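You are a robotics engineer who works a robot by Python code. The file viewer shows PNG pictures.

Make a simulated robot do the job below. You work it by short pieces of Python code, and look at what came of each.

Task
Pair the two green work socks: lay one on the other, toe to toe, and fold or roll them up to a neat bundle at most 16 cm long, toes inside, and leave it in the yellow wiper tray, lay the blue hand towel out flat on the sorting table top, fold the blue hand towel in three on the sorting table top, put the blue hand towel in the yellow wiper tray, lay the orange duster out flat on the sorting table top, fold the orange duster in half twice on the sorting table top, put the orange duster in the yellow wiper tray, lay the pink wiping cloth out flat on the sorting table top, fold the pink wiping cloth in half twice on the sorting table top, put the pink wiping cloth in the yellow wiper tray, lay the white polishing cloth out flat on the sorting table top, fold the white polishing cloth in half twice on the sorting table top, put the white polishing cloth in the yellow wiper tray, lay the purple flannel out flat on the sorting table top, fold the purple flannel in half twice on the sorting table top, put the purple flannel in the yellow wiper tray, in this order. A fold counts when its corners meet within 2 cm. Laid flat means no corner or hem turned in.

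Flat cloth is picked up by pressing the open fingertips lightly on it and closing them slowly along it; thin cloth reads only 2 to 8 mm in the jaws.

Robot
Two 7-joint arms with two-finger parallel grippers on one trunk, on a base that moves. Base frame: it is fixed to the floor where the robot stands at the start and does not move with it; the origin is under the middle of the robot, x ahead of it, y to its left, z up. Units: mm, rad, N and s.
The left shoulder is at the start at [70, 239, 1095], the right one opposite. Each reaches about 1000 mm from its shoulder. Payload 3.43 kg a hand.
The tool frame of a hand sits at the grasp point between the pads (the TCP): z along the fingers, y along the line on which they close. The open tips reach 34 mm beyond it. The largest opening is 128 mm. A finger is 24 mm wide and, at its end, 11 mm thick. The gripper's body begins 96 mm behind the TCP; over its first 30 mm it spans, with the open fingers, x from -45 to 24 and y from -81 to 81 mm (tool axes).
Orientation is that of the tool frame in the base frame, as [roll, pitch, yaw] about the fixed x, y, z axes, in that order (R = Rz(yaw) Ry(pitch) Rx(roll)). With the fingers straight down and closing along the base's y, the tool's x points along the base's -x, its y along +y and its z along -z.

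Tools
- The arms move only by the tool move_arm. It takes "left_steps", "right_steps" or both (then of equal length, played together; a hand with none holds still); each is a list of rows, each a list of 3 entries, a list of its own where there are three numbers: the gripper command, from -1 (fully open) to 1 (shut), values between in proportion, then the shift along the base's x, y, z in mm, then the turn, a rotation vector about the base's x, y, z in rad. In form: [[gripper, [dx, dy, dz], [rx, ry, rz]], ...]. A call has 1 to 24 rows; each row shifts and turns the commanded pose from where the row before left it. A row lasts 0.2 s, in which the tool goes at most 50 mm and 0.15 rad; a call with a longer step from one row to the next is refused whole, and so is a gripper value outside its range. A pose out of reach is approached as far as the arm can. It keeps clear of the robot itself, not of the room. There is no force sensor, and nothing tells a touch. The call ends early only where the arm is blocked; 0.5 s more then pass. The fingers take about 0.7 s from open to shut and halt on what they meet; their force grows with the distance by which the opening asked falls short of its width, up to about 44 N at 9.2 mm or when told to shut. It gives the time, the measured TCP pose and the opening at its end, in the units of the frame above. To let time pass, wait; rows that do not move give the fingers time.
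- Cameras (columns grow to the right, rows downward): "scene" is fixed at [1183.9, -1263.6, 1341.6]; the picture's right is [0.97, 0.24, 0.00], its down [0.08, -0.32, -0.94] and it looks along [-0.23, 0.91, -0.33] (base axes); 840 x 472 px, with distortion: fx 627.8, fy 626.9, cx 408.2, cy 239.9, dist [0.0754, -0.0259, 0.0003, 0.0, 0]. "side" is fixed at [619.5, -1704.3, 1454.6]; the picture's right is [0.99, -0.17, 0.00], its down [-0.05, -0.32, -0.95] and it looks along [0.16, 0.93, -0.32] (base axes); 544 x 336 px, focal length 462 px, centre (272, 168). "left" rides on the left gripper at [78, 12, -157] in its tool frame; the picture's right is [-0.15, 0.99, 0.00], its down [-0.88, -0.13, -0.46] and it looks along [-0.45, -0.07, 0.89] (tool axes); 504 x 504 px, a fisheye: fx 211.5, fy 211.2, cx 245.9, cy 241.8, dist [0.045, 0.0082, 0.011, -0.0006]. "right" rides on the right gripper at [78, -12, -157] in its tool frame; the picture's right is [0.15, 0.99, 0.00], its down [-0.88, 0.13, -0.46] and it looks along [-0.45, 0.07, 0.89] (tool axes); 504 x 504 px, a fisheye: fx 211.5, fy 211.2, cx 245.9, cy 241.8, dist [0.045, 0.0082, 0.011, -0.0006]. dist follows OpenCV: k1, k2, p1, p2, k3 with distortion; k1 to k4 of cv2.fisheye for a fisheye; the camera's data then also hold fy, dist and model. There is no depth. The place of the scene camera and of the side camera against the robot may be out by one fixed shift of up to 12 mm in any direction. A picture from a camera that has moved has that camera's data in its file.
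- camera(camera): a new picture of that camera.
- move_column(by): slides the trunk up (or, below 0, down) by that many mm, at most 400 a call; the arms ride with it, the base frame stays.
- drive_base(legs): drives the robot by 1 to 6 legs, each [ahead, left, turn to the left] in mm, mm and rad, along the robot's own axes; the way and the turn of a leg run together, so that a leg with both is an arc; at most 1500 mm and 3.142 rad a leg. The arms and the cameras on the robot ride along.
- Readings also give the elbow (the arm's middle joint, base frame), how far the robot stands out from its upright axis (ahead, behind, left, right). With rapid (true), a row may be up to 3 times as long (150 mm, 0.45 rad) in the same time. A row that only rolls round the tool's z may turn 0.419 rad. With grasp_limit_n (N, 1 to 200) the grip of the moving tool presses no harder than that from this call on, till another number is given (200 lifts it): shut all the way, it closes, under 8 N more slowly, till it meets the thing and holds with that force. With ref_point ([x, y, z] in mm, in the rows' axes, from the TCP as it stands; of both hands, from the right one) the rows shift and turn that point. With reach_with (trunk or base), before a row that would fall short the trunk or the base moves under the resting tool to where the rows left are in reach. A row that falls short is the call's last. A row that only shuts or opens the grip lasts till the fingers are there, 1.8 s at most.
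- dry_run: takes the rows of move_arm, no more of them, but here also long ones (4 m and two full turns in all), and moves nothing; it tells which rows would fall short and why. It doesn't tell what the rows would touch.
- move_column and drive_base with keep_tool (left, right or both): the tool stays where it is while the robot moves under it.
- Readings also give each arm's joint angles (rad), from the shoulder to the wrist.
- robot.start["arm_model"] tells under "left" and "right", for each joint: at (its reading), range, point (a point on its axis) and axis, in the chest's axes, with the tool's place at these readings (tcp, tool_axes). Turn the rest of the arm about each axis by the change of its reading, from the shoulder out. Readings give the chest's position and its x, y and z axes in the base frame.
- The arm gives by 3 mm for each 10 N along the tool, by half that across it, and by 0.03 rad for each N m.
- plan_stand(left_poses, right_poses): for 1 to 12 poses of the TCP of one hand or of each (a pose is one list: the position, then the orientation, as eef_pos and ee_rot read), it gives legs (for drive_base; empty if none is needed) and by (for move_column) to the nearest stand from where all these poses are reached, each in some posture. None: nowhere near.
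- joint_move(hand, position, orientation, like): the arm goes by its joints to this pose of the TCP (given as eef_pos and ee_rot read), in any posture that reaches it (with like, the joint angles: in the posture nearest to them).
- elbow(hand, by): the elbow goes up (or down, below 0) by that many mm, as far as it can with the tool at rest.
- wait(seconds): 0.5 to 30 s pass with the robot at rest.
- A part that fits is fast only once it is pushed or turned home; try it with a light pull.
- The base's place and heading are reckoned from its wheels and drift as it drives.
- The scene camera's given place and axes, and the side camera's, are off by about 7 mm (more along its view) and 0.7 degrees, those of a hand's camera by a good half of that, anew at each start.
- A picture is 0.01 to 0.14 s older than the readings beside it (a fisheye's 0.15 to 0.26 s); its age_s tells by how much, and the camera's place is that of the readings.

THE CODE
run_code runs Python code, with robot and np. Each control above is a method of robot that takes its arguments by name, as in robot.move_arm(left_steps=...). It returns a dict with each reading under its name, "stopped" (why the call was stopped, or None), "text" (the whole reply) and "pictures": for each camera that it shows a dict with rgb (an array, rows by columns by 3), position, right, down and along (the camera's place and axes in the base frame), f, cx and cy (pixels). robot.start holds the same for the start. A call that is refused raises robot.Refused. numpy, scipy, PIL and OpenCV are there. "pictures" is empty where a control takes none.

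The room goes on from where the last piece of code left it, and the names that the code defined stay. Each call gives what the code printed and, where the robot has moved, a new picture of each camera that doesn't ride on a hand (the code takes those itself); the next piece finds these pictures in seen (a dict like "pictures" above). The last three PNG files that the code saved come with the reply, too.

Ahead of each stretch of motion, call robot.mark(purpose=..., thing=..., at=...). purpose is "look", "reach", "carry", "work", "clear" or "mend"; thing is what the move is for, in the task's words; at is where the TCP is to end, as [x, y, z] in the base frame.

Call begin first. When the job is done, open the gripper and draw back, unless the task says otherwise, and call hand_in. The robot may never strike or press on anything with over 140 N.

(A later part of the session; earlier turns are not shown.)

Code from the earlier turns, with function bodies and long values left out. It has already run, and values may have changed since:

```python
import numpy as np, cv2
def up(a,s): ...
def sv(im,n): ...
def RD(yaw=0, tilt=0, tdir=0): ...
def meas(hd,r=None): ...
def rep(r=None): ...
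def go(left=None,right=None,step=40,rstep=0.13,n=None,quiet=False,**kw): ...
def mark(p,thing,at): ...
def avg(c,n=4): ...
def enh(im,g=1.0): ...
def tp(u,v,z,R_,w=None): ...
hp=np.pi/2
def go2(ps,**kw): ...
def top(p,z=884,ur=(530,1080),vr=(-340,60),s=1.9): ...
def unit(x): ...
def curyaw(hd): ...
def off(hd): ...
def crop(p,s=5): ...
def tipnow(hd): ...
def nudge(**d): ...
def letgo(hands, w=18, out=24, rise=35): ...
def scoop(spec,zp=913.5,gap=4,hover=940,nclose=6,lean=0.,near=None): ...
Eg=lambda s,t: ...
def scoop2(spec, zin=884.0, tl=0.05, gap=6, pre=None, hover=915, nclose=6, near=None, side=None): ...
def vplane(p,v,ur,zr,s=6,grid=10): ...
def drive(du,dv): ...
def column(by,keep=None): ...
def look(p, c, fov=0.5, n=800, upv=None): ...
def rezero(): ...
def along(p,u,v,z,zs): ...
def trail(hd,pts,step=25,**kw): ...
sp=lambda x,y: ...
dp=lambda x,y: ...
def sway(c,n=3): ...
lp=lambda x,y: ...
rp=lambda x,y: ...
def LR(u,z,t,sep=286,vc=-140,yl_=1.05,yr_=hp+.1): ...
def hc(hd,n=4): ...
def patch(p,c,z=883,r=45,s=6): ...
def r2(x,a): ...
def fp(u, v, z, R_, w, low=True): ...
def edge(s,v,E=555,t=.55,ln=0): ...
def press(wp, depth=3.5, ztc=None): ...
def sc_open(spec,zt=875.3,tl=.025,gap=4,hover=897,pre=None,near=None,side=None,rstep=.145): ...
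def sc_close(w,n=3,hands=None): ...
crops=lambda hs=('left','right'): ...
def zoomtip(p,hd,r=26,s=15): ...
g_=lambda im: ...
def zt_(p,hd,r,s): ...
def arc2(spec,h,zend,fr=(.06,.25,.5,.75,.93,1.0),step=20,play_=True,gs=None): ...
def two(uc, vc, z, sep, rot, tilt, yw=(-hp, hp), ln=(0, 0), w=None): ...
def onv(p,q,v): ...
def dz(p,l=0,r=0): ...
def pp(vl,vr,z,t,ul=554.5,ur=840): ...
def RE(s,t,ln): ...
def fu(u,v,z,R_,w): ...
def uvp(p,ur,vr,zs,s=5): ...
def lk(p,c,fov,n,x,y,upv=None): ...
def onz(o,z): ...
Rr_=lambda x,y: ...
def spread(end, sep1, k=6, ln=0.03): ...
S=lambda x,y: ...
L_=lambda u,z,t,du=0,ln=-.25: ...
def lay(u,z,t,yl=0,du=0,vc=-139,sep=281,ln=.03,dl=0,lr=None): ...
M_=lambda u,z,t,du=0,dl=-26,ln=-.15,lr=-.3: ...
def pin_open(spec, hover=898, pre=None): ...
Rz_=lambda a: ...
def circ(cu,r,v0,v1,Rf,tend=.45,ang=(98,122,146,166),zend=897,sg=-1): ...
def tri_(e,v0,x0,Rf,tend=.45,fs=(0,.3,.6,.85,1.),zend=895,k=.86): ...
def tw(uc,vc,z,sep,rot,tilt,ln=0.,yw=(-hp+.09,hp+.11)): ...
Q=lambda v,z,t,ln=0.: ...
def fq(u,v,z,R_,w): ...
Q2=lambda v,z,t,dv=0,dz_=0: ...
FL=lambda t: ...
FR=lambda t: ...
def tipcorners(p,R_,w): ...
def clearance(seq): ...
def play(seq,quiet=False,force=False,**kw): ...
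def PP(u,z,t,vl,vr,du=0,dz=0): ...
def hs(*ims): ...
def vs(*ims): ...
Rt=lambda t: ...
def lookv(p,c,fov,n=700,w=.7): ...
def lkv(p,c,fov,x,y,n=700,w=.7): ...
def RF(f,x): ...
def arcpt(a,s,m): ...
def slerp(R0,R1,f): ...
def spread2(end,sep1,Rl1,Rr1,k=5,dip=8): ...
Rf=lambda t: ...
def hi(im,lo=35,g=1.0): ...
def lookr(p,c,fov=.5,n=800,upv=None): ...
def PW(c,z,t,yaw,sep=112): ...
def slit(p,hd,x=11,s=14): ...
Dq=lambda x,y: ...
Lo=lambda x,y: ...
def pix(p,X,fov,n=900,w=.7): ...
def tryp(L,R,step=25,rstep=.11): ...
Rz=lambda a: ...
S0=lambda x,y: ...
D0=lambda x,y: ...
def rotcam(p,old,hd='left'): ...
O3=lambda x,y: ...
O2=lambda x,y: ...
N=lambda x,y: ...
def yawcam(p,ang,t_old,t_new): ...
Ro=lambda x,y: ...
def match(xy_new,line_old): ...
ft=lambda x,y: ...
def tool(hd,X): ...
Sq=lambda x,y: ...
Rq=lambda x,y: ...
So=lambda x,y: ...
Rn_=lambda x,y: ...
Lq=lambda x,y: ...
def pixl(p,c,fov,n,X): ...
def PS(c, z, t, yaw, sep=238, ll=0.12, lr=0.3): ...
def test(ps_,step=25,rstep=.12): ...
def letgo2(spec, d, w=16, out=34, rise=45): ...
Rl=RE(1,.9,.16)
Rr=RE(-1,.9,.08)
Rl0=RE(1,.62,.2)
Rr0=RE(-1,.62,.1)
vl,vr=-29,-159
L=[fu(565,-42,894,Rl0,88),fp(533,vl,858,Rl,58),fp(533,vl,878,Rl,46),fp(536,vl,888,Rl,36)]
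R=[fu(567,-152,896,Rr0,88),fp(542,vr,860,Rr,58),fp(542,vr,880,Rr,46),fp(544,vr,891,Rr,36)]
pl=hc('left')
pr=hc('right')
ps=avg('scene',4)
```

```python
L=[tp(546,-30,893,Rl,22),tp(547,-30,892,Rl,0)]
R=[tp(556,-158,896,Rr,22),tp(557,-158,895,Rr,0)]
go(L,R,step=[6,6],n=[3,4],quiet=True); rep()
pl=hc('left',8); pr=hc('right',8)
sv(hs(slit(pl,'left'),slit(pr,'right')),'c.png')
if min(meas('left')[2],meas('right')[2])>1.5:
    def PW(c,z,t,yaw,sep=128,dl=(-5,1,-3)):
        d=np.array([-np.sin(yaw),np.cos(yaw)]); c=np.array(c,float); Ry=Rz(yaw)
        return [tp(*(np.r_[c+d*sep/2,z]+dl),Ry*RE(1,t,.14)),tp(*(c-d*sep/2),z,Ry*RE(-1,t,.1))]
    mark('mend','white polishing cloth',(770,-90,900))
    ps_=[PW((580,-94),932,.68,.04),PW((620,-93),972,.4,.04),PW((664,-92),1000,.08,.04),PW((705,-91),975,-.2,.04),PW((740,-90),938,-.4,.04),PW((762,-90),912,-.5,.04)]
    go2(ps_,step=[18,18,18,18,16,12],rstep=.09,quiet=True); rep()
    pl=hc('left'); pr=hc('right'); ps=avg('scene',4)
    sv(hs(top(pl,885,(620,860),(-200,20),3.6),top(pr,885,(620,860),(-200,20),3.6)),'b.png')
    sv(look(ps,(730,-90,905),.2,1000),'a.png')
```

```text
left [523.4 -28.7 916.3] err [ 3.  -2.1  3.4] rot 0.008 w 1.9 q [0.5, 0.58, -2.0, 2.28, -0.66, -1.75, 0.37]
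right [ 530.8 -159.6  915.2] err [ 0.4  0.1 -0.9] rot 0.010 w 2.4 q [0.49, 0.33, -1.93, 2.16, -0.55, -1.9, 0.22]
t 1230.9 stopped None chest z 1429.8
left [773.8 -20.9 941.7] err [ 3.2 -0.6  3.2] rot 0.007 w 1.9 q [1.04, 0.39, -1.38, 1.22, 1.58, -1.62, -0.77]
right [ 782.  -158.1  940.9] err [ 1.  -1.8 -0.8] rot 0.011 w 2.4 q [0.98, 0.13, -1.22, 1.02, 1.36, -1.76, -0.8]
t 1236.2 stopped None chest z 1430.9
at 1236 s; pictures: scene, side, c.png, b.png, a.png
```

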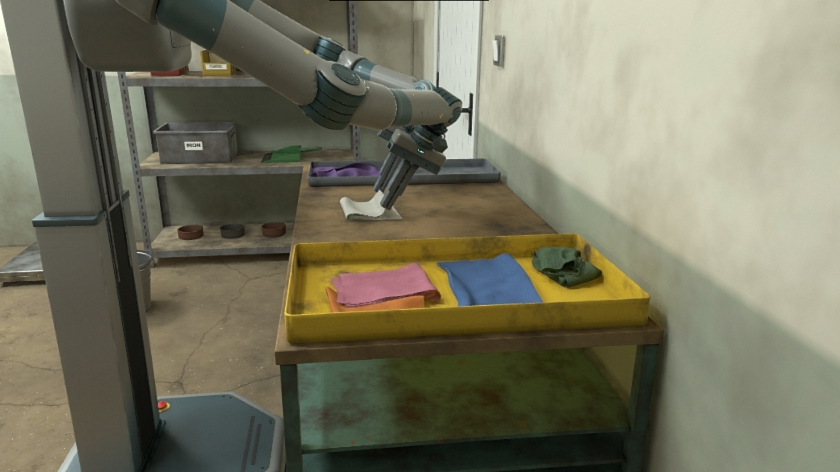

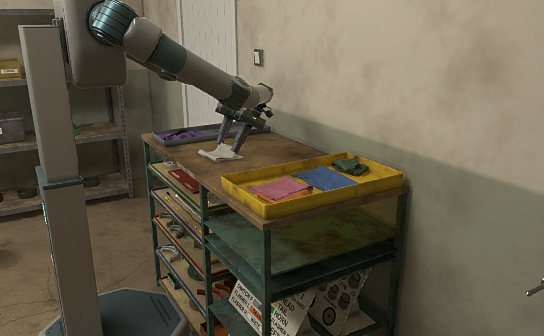

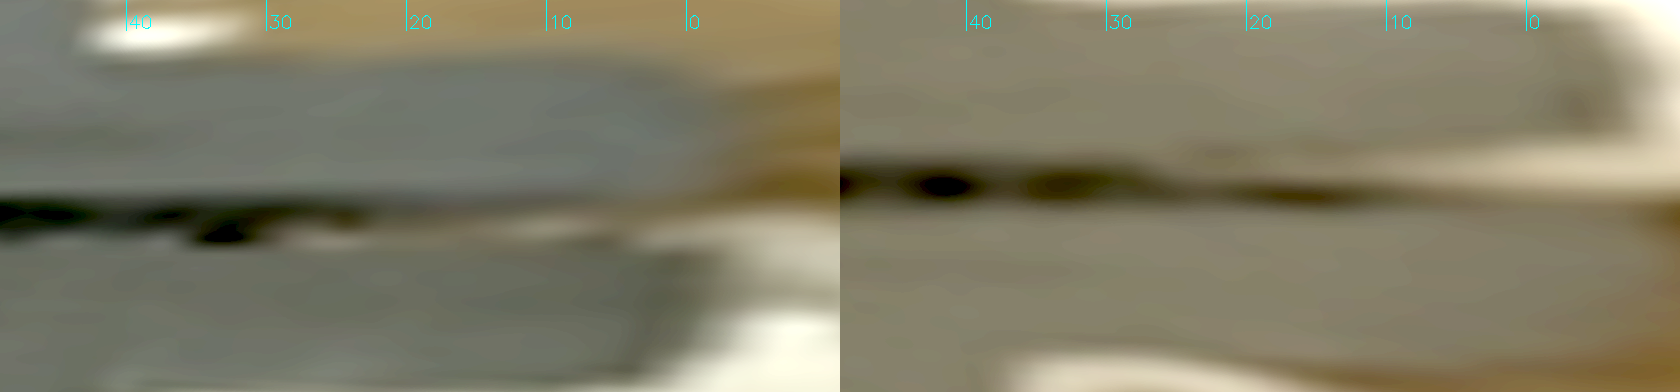

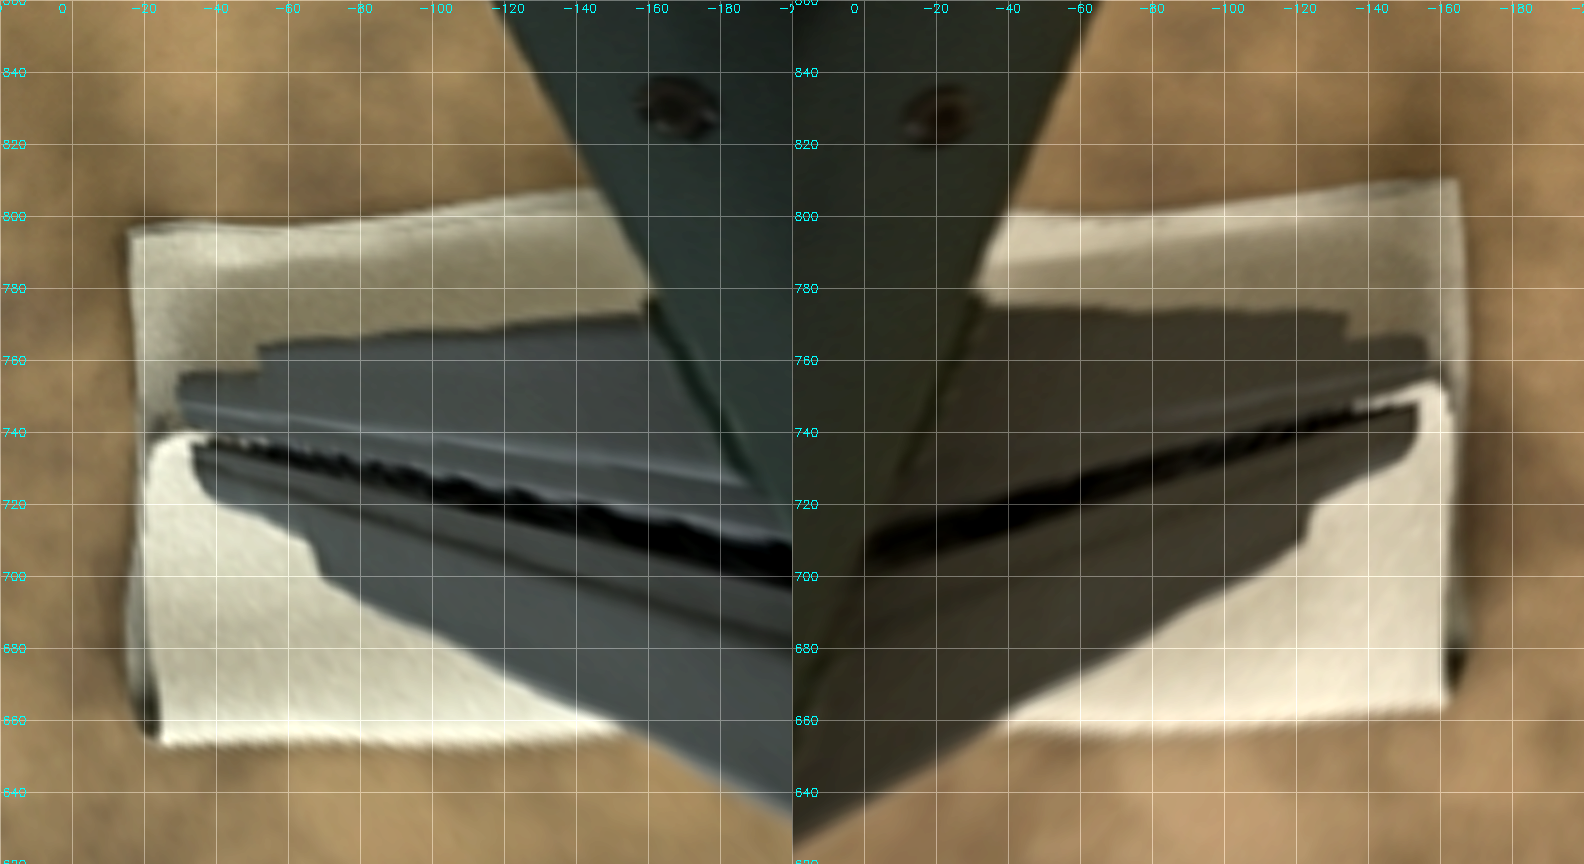

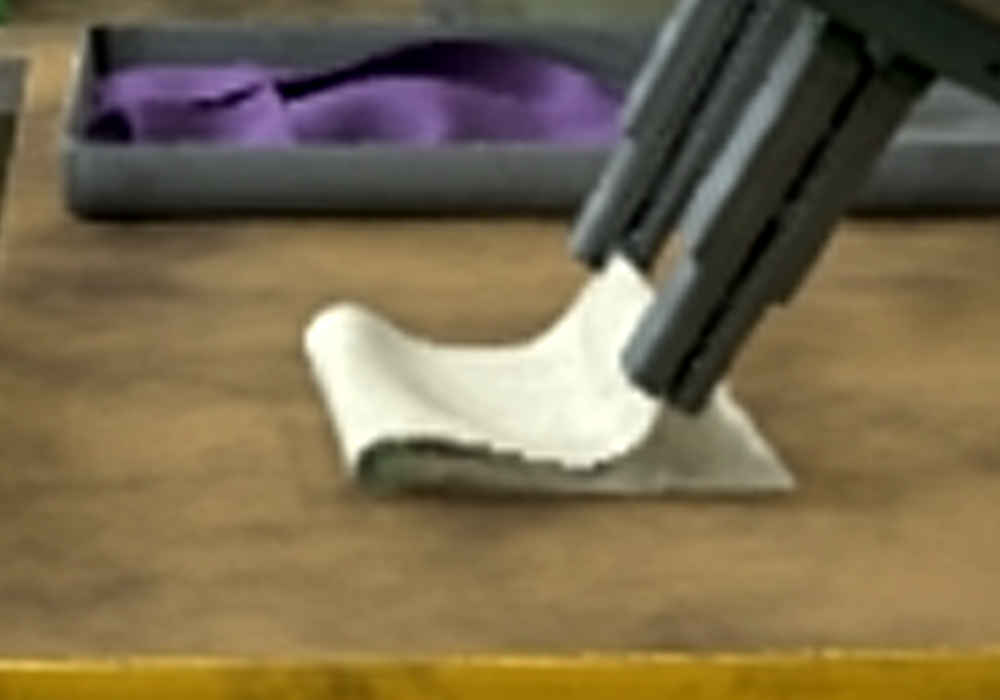

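```python
yy=.09
L=[tp(773,-25,896,Rz(yy)*RE(1,-.52,.14))]; R=[tp(790,-151.5,899,Rz(yy)*RE(-1,-.52,.1))]
go(L,R,step=7,rstep=.04,quiet=True); rep()
pl=hc('left'); pr=hc('right')
sv(hs(top(pl,886,(720,850),(-190,10),4),top(pr,886,(720,850),(-190,10),4)),'a.png')
```

```text
left [793.7 -21.5 928.1] err [ 4.2 -2.1  2.9] rot 0.009 w 1.9 q [1.03, 0.34, -1.37, 1.07, 1.59, -1.62, -0.83]
right [ 808.1 -153.3  927.1] err [ 1.  -0.4 -1.3] rot 0.004 w 2.4 q [1.03, 0.02, -1.24, 0.75, 1.35, -1.75, -0.99]
t 1238.0 stopped None chest z 1430.9
at 1238 s; pictures: scene, side, a.png
```

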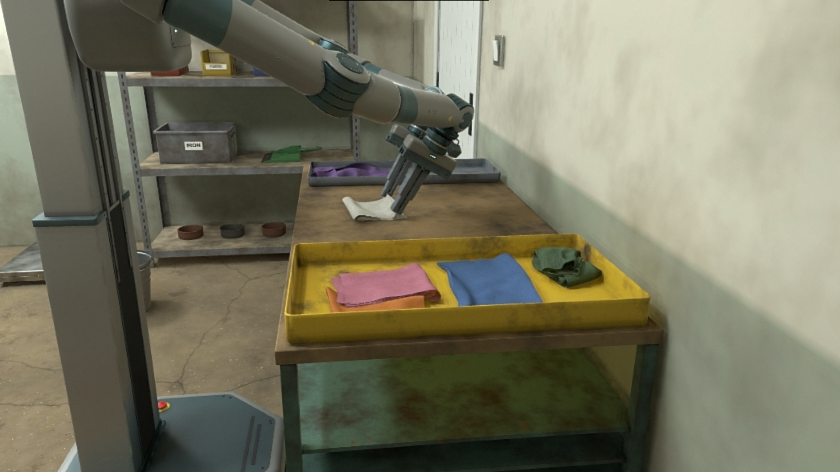

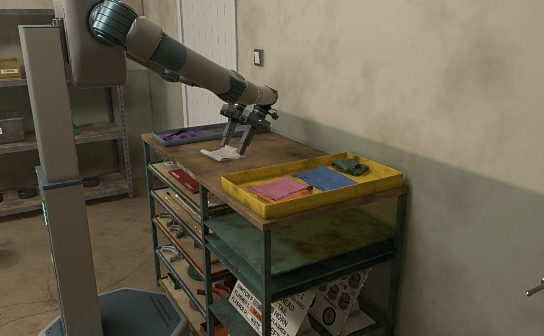

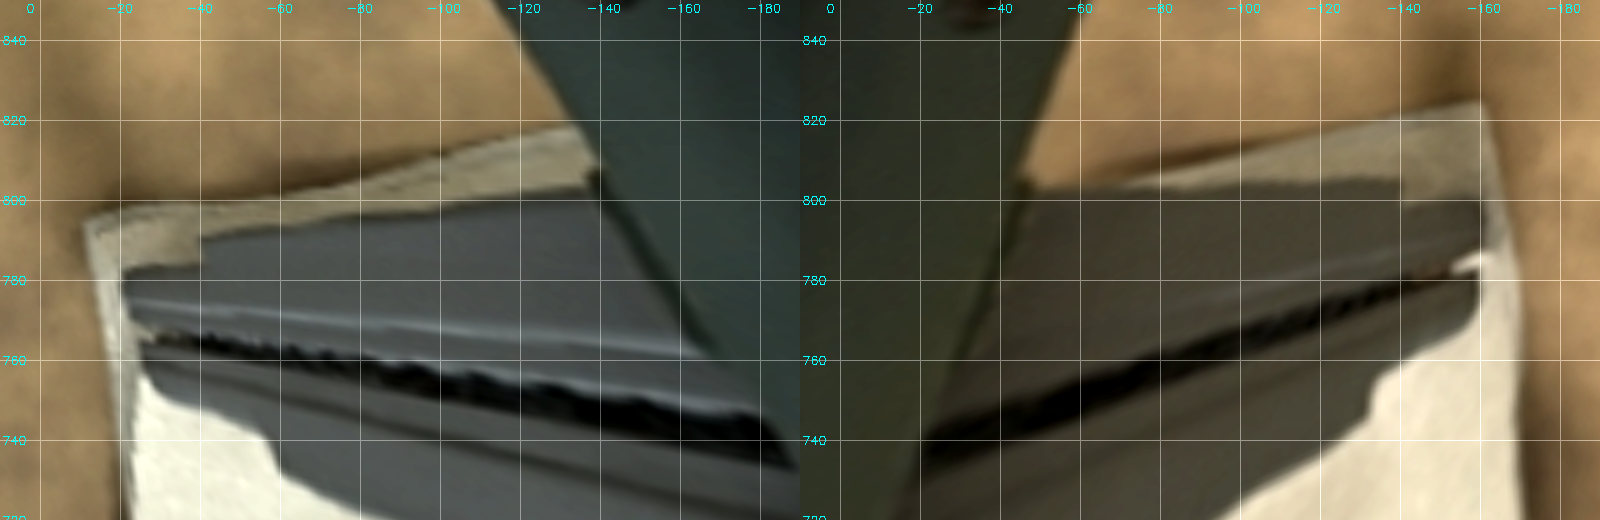

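```python
yy=.16
go([tp(772,-23,895,Rz(yy)*RE(1,-.5,.14))],[tp(795,-149,898,Rz(yy)*RE(-1,-.5,.1))],n=[2],quiet=True)
mark('clear','white polishing cloth',(820,-82,945))
letgo2({'left':(lambda t:Rz(yy)*RE(1,t,.14),-.5),'right':(lambda t:Rz(yy)*RE(-1,t,.1),-.5)},(.987,.16),out=36,rise=50); rep()
pl=hc('left',8); pr=hc('right',8); ps=avg('scene',4)
sv(hs(top(pl,887,(630,870),(-200,20),3.6),top(pr,887,(630,870),(-200,20),3.6)),'b.png')
sv(look(ps,(740,-90,900),.2,1000),'c.png')
```

```text
left [808.5 -14.7 982.1] err [ 6.2 -1.5  2.8] rot 0.007 w 16.4 q [1.07, 0.54, -1.38, 1.6, 1.3, -1.41, -0.4]
right [ 826.3 -149.   980.7] err [-0.3 -1.6 -1.8] rot 0.012 w 15.8 q [1.03, 0.22, -1.26, 1.35, 1.16, -1.6, -0.71]
t 1241.8 stopped None chest z 1432.1
at 1242 s; pictures: scene, side, b.png, c.png
```

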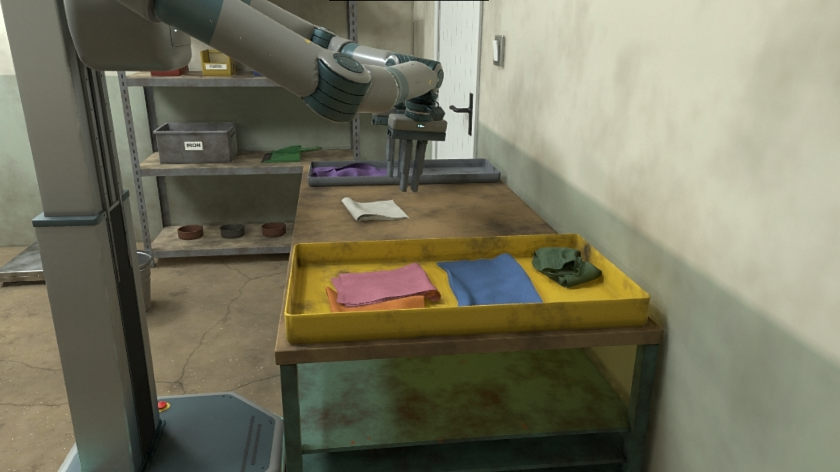

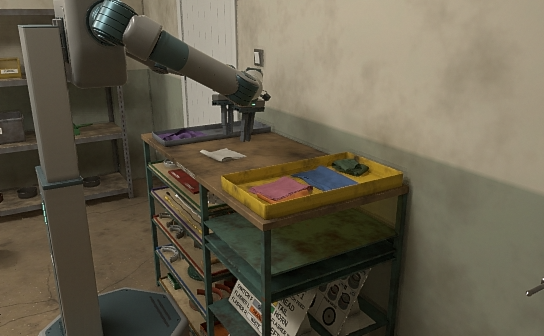

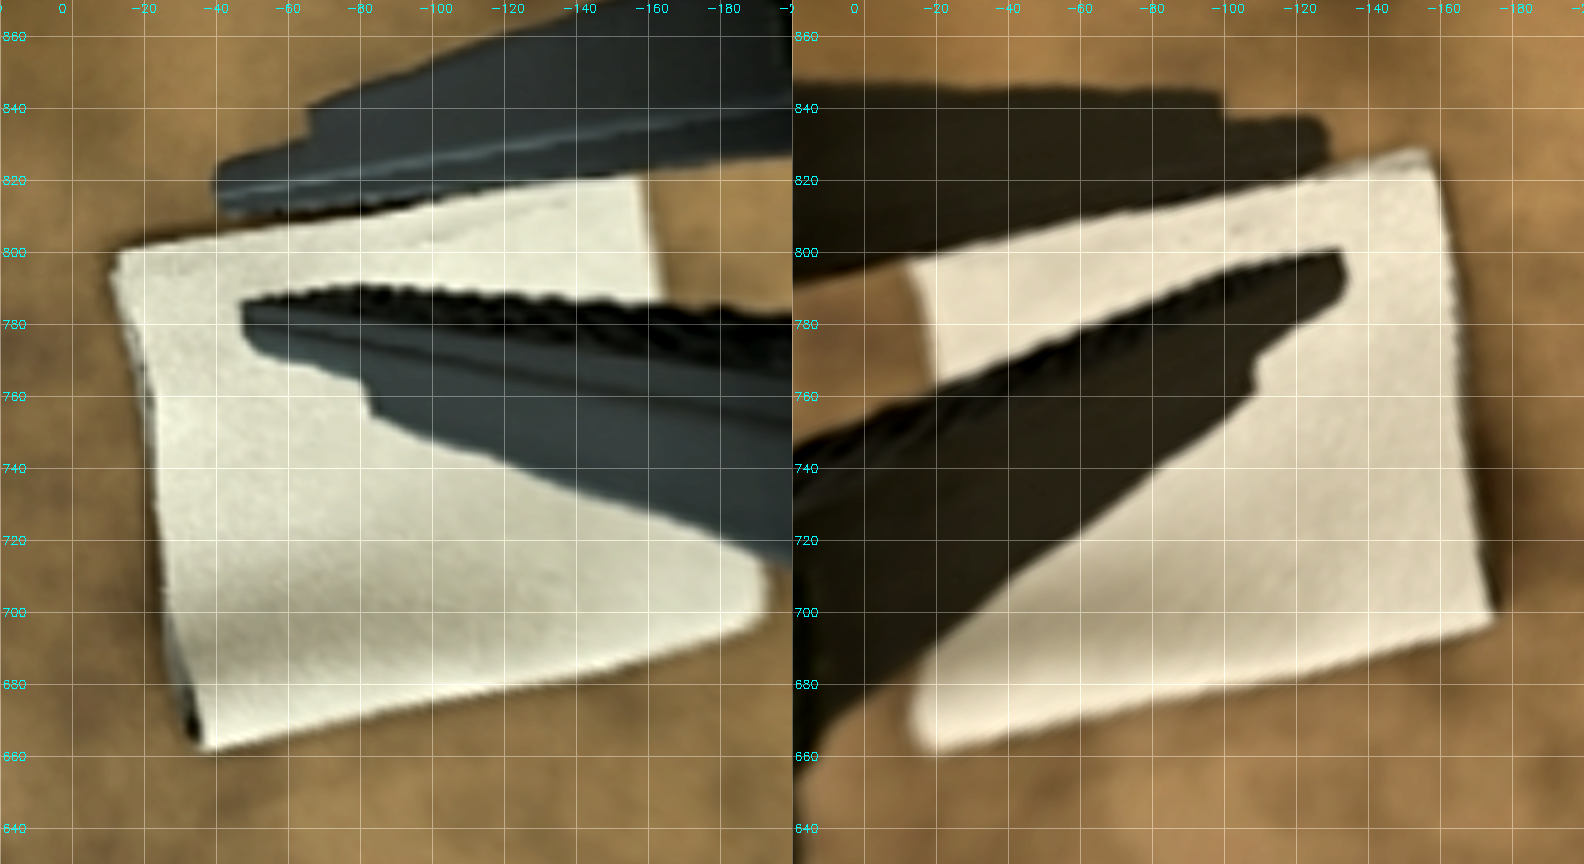

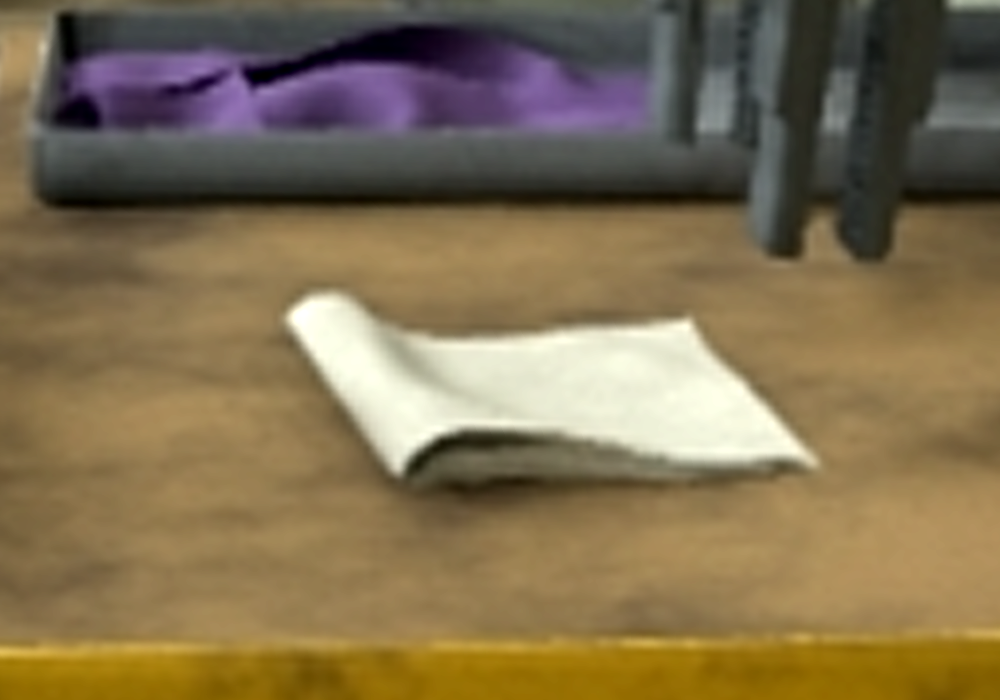

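```python
C=np.array([747,-94.]); a0=.175
def pk(cen,ang,loc): return np.array(cen)+Rz(ang).apply([loc[0],loc[1],0])[:2]
loc=(18,-10); zc=883.6
p0=pk(C,a0,loc)
mark('reach','white polishing cloth',(*p0,zc))
Rp=RD(-hp,.05,0)
go([tp(815,90,990,RD(-hp,0,0),40),tp(790,270,1010,Rp,48),None,None],
   [tp(800,-135,950,RD(1.0,0,0),40),tp(*p0,925,RD(a0,0,0),56),tp(*p0,895,RD(a0,0,0),56),tp(*p0,zc,RD(a0,0,0),56)],step=[35,35,14,5],quiet=True); rep()
mark('carry','white polishing cloth',(615,-112,zc))
path=[]
for f_ in (.25,.5):
    cen=C+(np.array([604,-130.])-C)*f_; an=a0+(hp-a0)*min(1,f_*1.25)
    path.append(tp(*pk(cen,an,loc),zc,RD(an,0,0),56))
go(None,path,step=10,rstep=.085,quiet=True); rep()
pr=hc('right',6); ps=avg('scene',4)
sv(hs(top(pr,887,(530,830),(-260,20),3),look(ps,(680,-110,890),.2,900)),'a.png'); print(cen,an)
```

```text
left [ 792.5  269.8 1049.6] err [ 4.2 -0.2  5.6] rot 0.005 w 47.4 q [1.14, 1.06, -1.36, 1.76, 1.3, -1.4, -0.87]
right [ 767.  -101.4  916.7] err [ 0.6 -0.7 -0.9] rot 0.009 w 56.3 q [0.77, 0.1, -1.13, 1.46, 0.72, -1.71, 0.92]
t 1246.0 stopped None chest z 1430.6
left [ 792.5  269.7 1049.6] err [ 4.2 -0.3  5.6] rot 0.005 w 47.4 q [1.16, 1.06, -1.39, 1.76, 1.31, -1.39, -0.87]
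right [ 694.  -102.7  917.1] err [ 0.8 -1.3 -0.5] rot 0.016 w 56.2 q [0.81, 0.2, -1.35, 1.69, 0.83, -1.66, 0.3]
t 1248.9 stopped None chest z 1430.5
[ 675.5 -112. ] 1.0473727042468104
at 1249 s; pictures: scene, side, a.png
```

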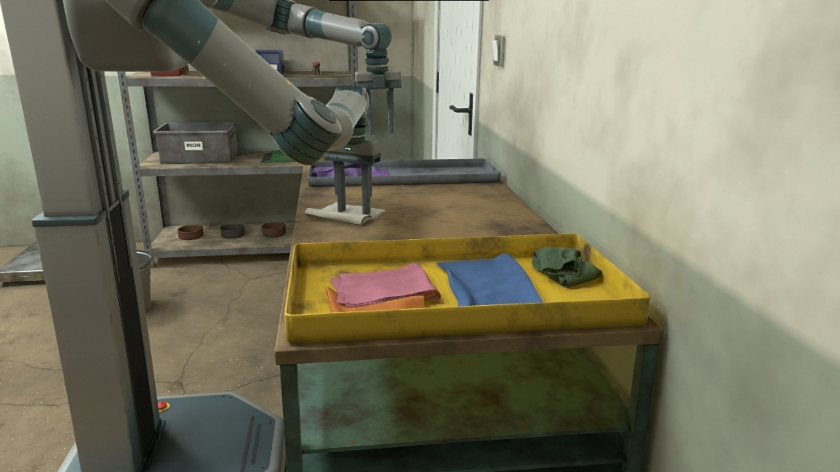

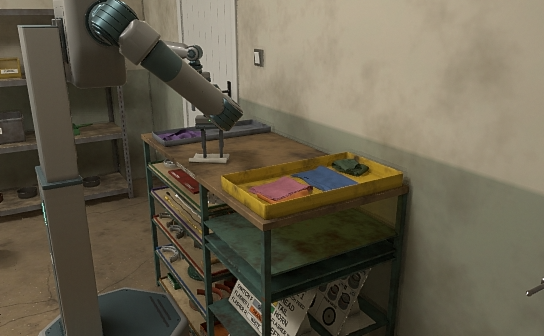

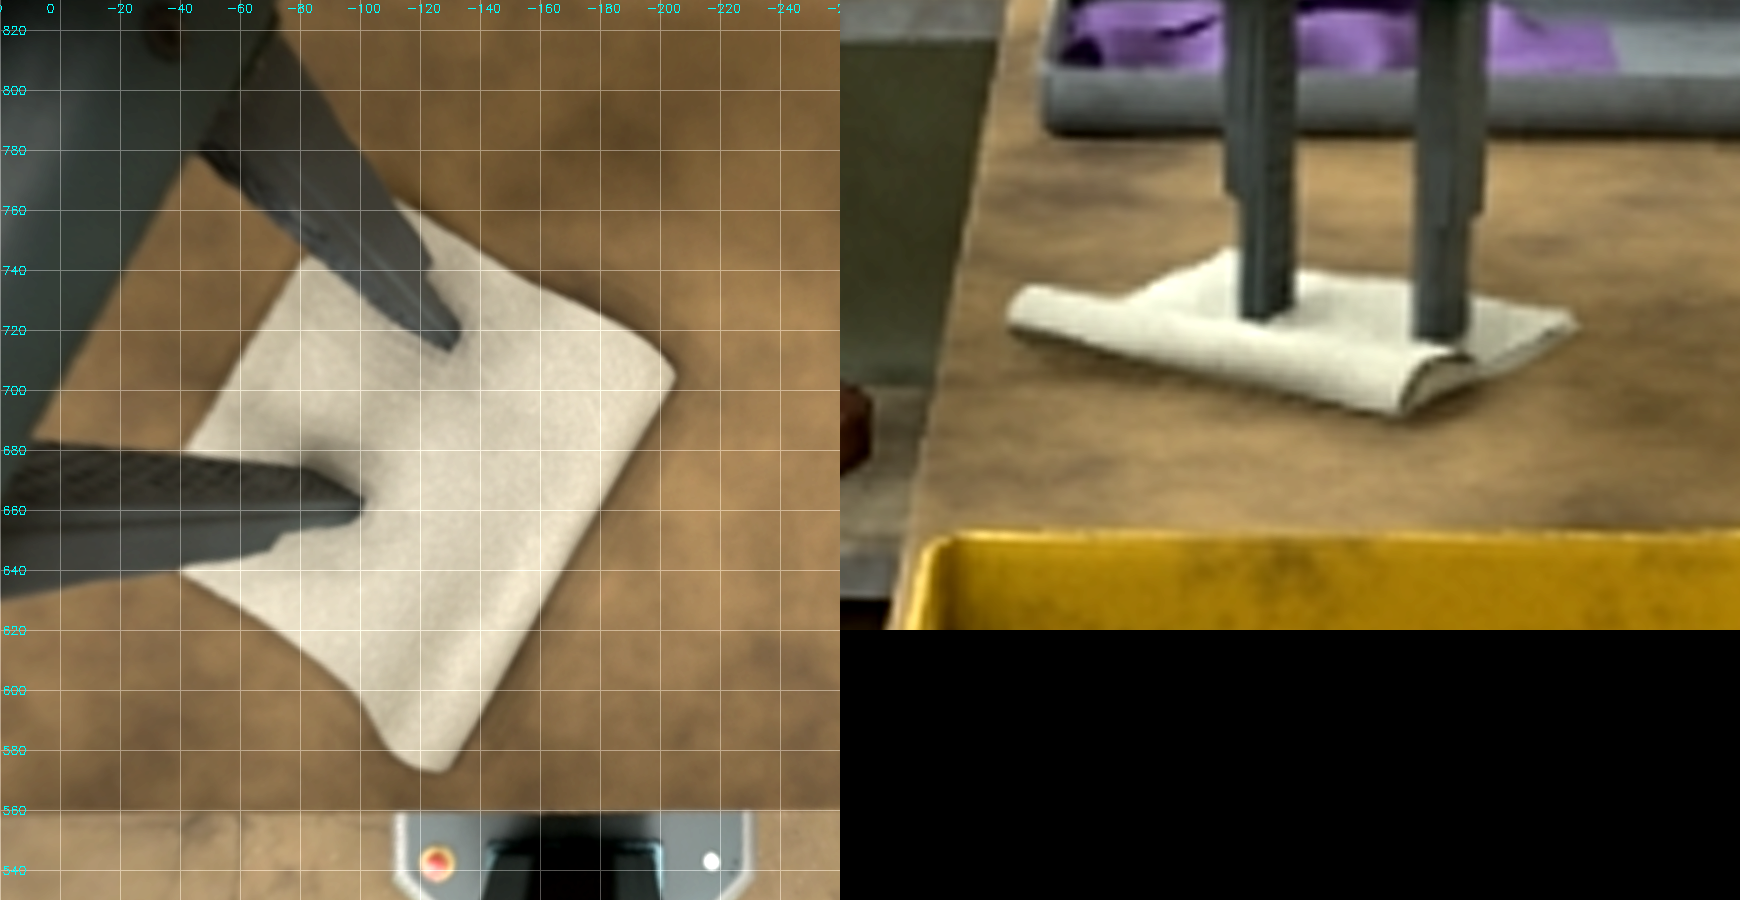

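```python
import inspect
print(C,a0,loc,zc,cen,an)
print(tipnow('right'),tipnow('left'))
```

```text
[747. -94.] 0.175 (18, -10) 883.6 [ 675.5 -112. ] 1.0473727042468104
[ 693.15839917 -101.40844965  883.6       ] [ 790.  270. 1010.]
at 1249 s; pictures: none, as the robot has not moved
```

```python
print(pk(cen,an,loc))
ps=[]
for f_ in (.8,1):
    cen=C+(np.array((604,-130))-C)*f_; an=a0+(hp-a0)*min(1,f_*1.25)
    ps.append(tp(*pk(cen,an,loc),zc,RD(an,0,0),56)); print(cen,an,pk(cen,an,loc))
mark('work','white polishing cloth',(*pk(cen,an,loc),zc))
r=go(right=ps,step=10,rstep=.085)
p=avg('scene',3)
sv(top(p,886,(480,900),(-330,80),2.2),'a.png')
ph=hc('right',2)
sv(enh(ph['rgb']) if False else up(ph['rgb'],2),'b.png')
```

```text
[ 693.15839917 -101.40844965]
[ 632.6 -122.8] 1.5707963267948966 [ 642.6 -104.8]
[ 604. -130.] 1.5707963267948966 [ 614. -112.]
left [ 792.5  269.8 1049.4] err [ 4.2 -0.2  5.4] rot 0.007 w 47.4 q [1.16, 1.06, -1.39, 1.76, 1.31, -1.39, -0.87]
right [ 614.3 -113.6  917.1] err [ 0.3 -1.6 -0.5] rot 0.014 w 56.0 q [0.83, 0.25, -1.52, 1.9, 0.84, -1.66, 0.01]
t 1251.5 stopped None chest z 1430.3
at 1252 s; pictures: scene, side, a.png, b.png
```

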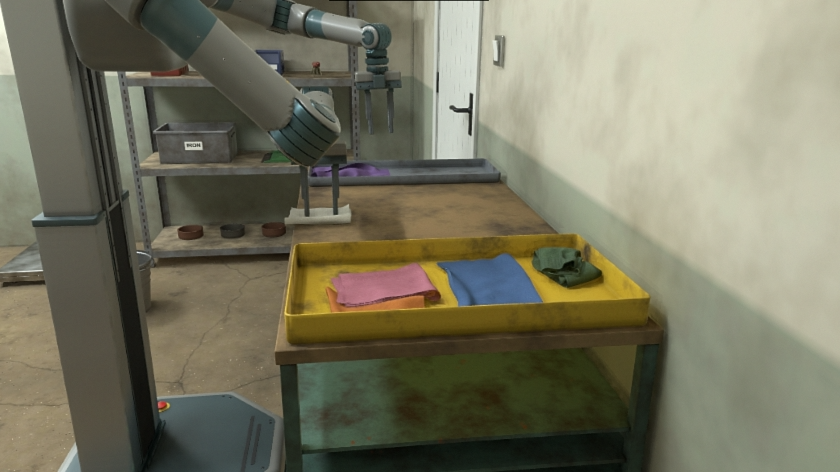

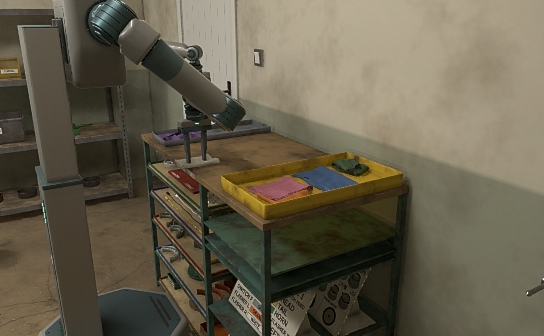

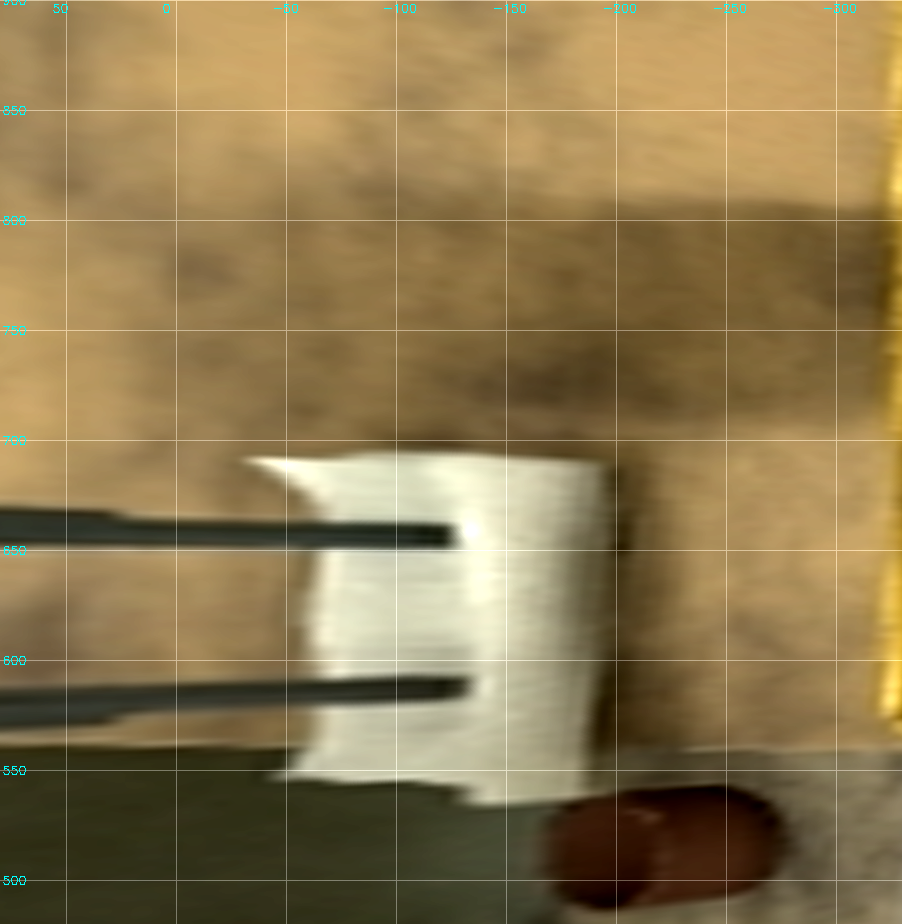

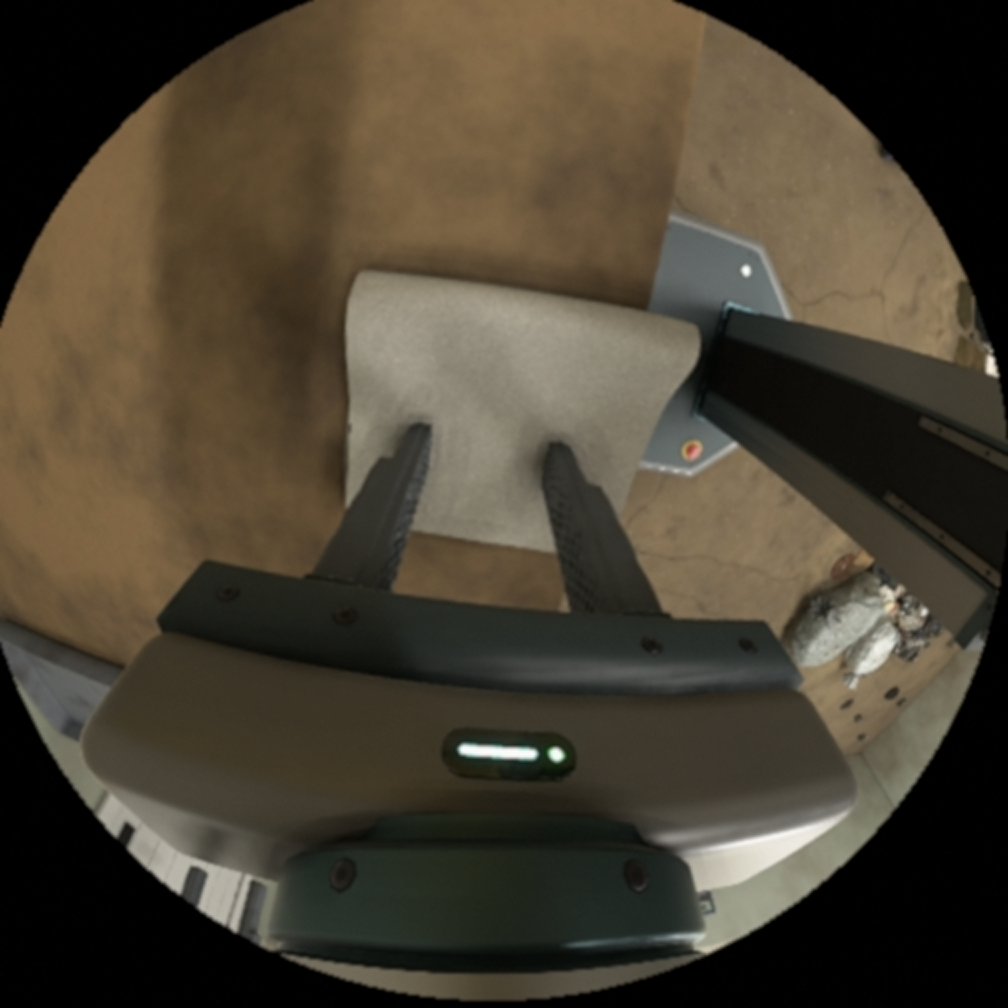

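```python
sv(top(ph,884,(480,760),(-260,0),3.4),'a.png')
sv(look(p,(600,-125,890),.16,900),'b.png')
print(RE(-1,.9,0).as_matrix() if hasattr(RE(-1,.9,0),'as_matrix') else RE(-1,.9,0))
print(RD(hp,0,0).as_matrix() if hasattr(RD(hp,0,0),'as_matrix') else RD(hp,0,0))
```

```text
[[ 3.62547578e-01 -5.79318898e-01  7.30033470e-01]
 [-9.31965264e-01 -2.25363189e-01  2.83993274e-01]
 [-5.55111512e-17 -7.83326910e-01 -6.21609968e-01]]
[[ 0.36254758 -0.93196526  0.        ]
 [-0.93196526 -0.36254758  0.        ]
 [-0.          0.         -1.        ]]
at 1252 s; pictures: a.png, b.png
```

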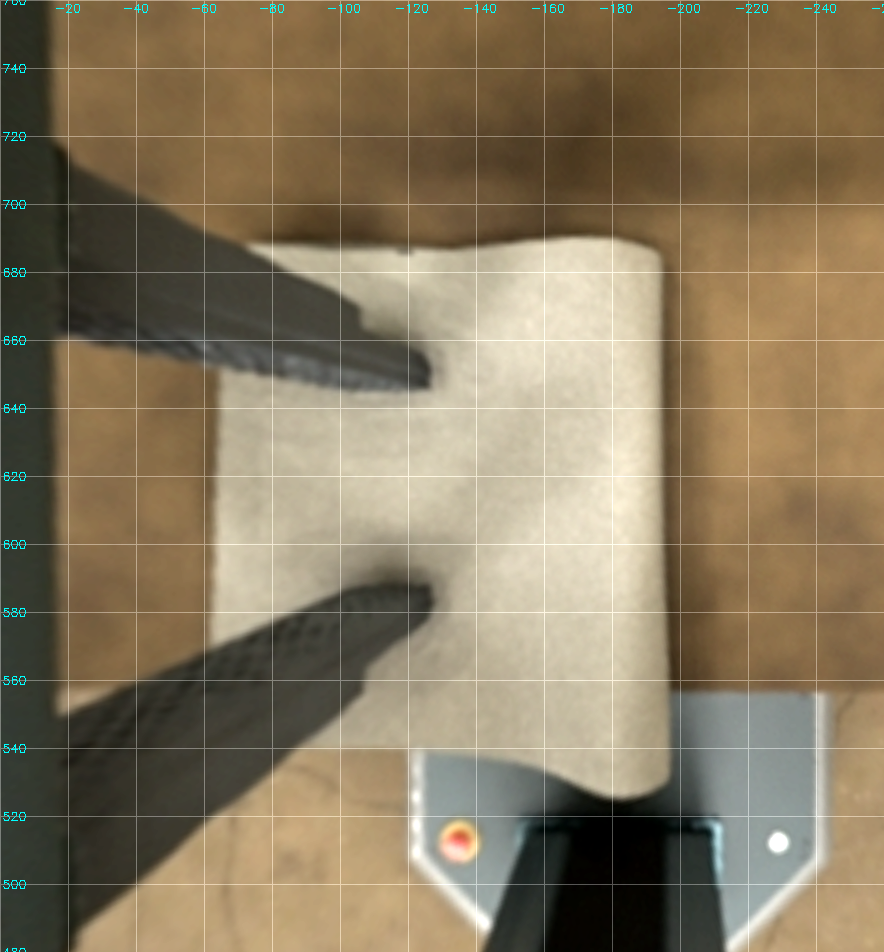

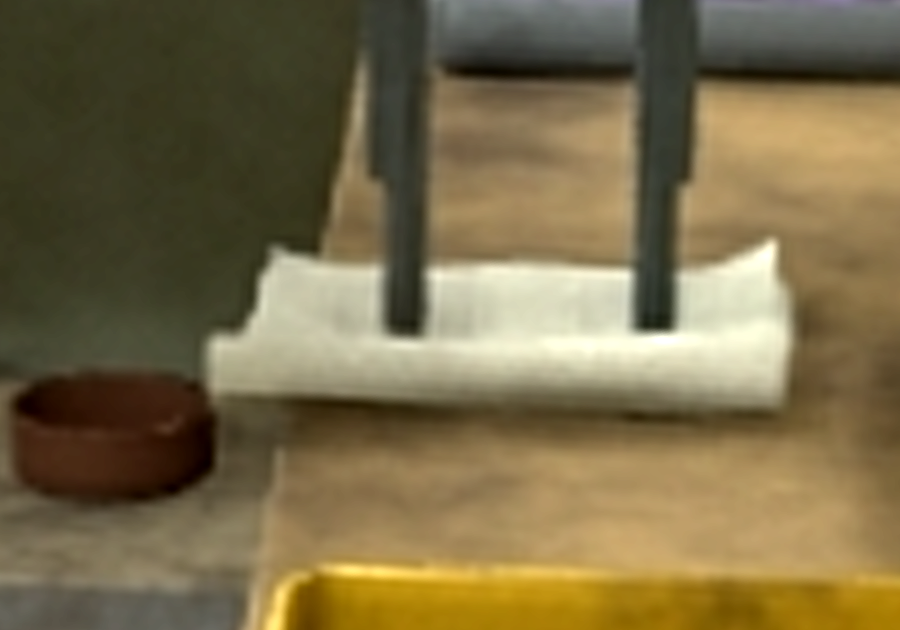

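```python
mark('work','white polishing cloth',(607,-112,zc))
go(right=[tp(607,-112,zc,RD(hp,0,0),56)],step=10,quiet=True)
vv=-112
mark('reach','white polishing cloth',(556,vv,884))
ps=[tp(606,vv,912,RD(hp,0,0),56),fp(524,vv,912,RE(-1,.5,0),58),fp(508,vv,880,RE(-1,.78,0),58),fp(520,vv,861,RE(-1,.9,0),58),fp(540,vv,860,RE(-1,.9,0),58)]
r=go(right=ps,step=24,rstep=.12)
p=avg('scene',3); ph=hc('right',2)
sv(look(p,(590,-125,890),.2,900),'b.png')
sv(up(ph['rgb'],2),'a.png')
```

```text
Traceback (most recent call last):
  File "code400", line 6, in <module>
    r=go(right=ps,step=24,rstep=.12)
  File "code6", line 71, in go
    def go(left=None,right=None,step=40,rstep=0.13,n=None,quiet=False,**kw): return play(build(left,right,step,rstep,n),quiet,**kw)
                                                                                    ~~~~^^^^^^^^^^^^^^^^^^^^^^^^^^^^^^^^^^^^^^^^^^^
  File "code241", line 21, in play
    if 'every row is in reach' not in t: raise RuntimeError('dry: '+t)
                                         ^^^^^^^^^^^^^^^^^^^^^^^^^^^^^
RuntimeError: dry: right hand would fall short: row 11 (row 11: joint 3, 6 at its end (1 is at the shoulder); short by 13.0 mm and 0.087 rad; another posture of the arm reaches the last pose; with reach_with the robot looks for a place from which the rows are in reach)
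at 1252 s; pictures: scene, side
```

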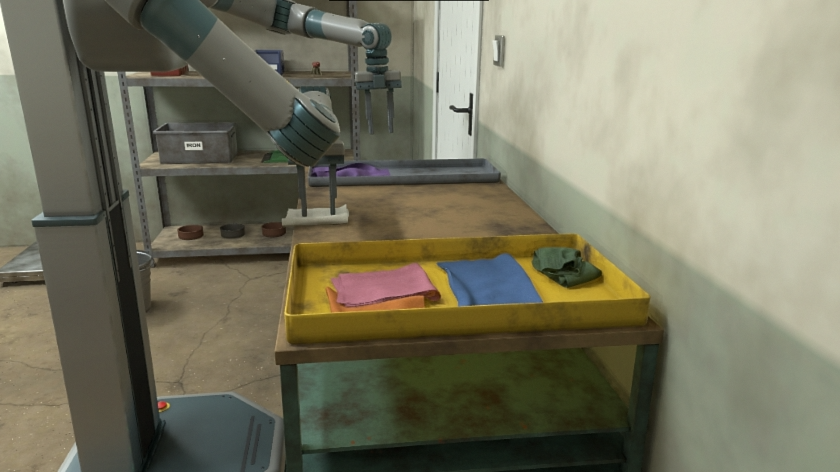

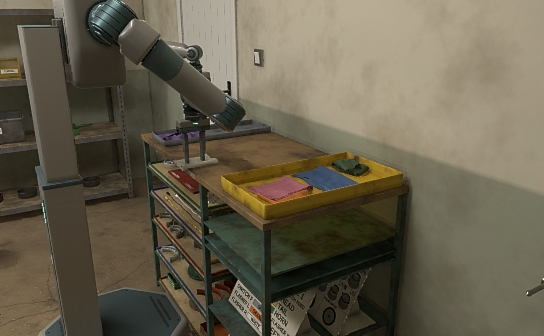

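```python
import itertools
def appr(vv,ln,t=.9):
    return [tp(606,vv,912,RD(hp,0,0),56),fp(524,vv,912,RE(-1,.5,ln*.6),58),fp(508,vv,880,RE(-1,t-.12,ln),58),fp(520,vv,861,RE(-1,t,ln),58),fp(540,vv,860,RE(-1,t,ln),58)]
for ln in (-.4,-.25,-.12,.12,.25,.4):
    R_=RE(-1,.9,ln); M=R_.as_matrix() if hasattr(R_,'as_matrix') else R_
    print(ln, np.round(M[:,2],2), tryp(None,appr(vv,ln)))
```

```text
None right hand would fall short: row 11, 12, 13 (row 11: joint 2, 6 at its end (1 is at the shoulder); short by 7.0 mm and 0.052 rad; another posture of the arm reaches the last pose; with reach_with the robot looks for a place from which the rows are in reach)
-0.4 [ 0.82  0.06 -0.57] False
None right hand would fall short: row 11, 12 (row 11: the arm would meet the robot's body; short by 11.0 mm and 0.052 rad; another posture of the arm reaches the last pose; with reach_with the robot looks for a place from which the rows are in reach)
-0.25 [ 0.79  0.14 -0.6 ] False
None right hand would fall short: row 12 (row 12: joint 3, 6 at its end (1 is at the shoulder); short by 10.0 mm and 0.07 rad; another posture of the arm reaches the last pose; with reach_with the robot looks for a place from which the rows are in reach)
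-0.12 [ 0.76  0.21 -0.62] False
None every row is in reach
0.12 [ 0.7   0.35 -0.62] True
None every row is in reach
0.25 [ 0.67  0.43 -0.6 ] True
None every row is in reach
0.4 [ 0.64  0.51 -0.57] True
at 1252 s; pictures: scene, side
```

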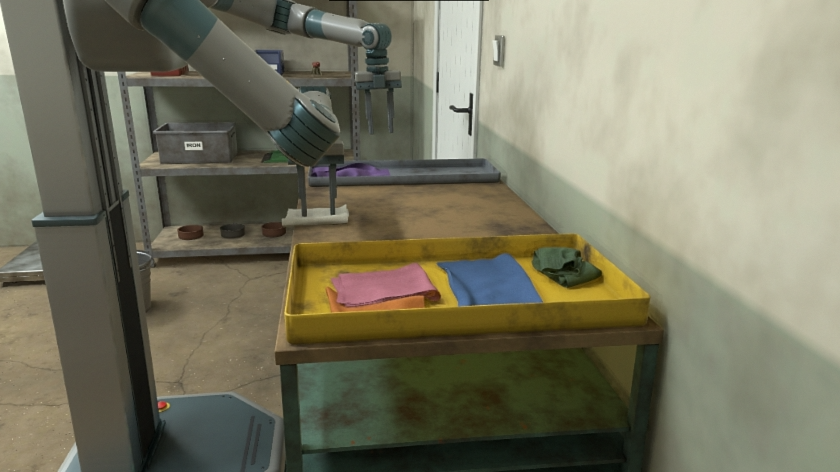

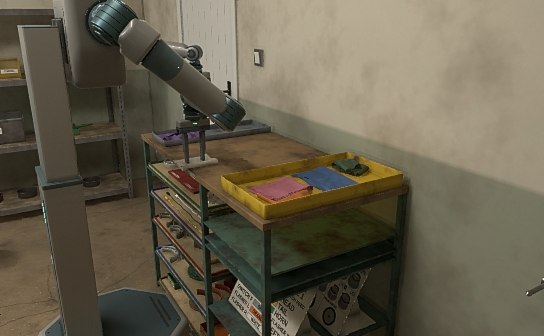

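```python
ln=.18
mark('reach','white polishing cloth',(556,vv,884))
r=go(right=appr(vv,ln),step=24,rstep=.12)
p=avg('scene',3); ph=hc('right',2)
sv(look(p,(590,-125,890),.2,900),'b.png')
sv(look(ph,(560,-112,885),1.0,900),'a.png')
```

```text
left [ 793.   269.5 1049.3] err [ 4.7 -0.5  5.3] rot 0.009 w 47.4 q [1.16, 1.06, -1.39, 1.76, 1.31, -1.39, -0.87]
right [ 532.1 -120.4  901.5] err [ 0.8 -0.6 -1.6] rot 0.016 w 57.8 q [0.55, 0.25, -2.01, 2.08, -0.5, -1.87, 0.39]
t 1255.3 stopped None chest z 1431.5
at 1255 s; pictures: scene, side, b.png, a.png
```

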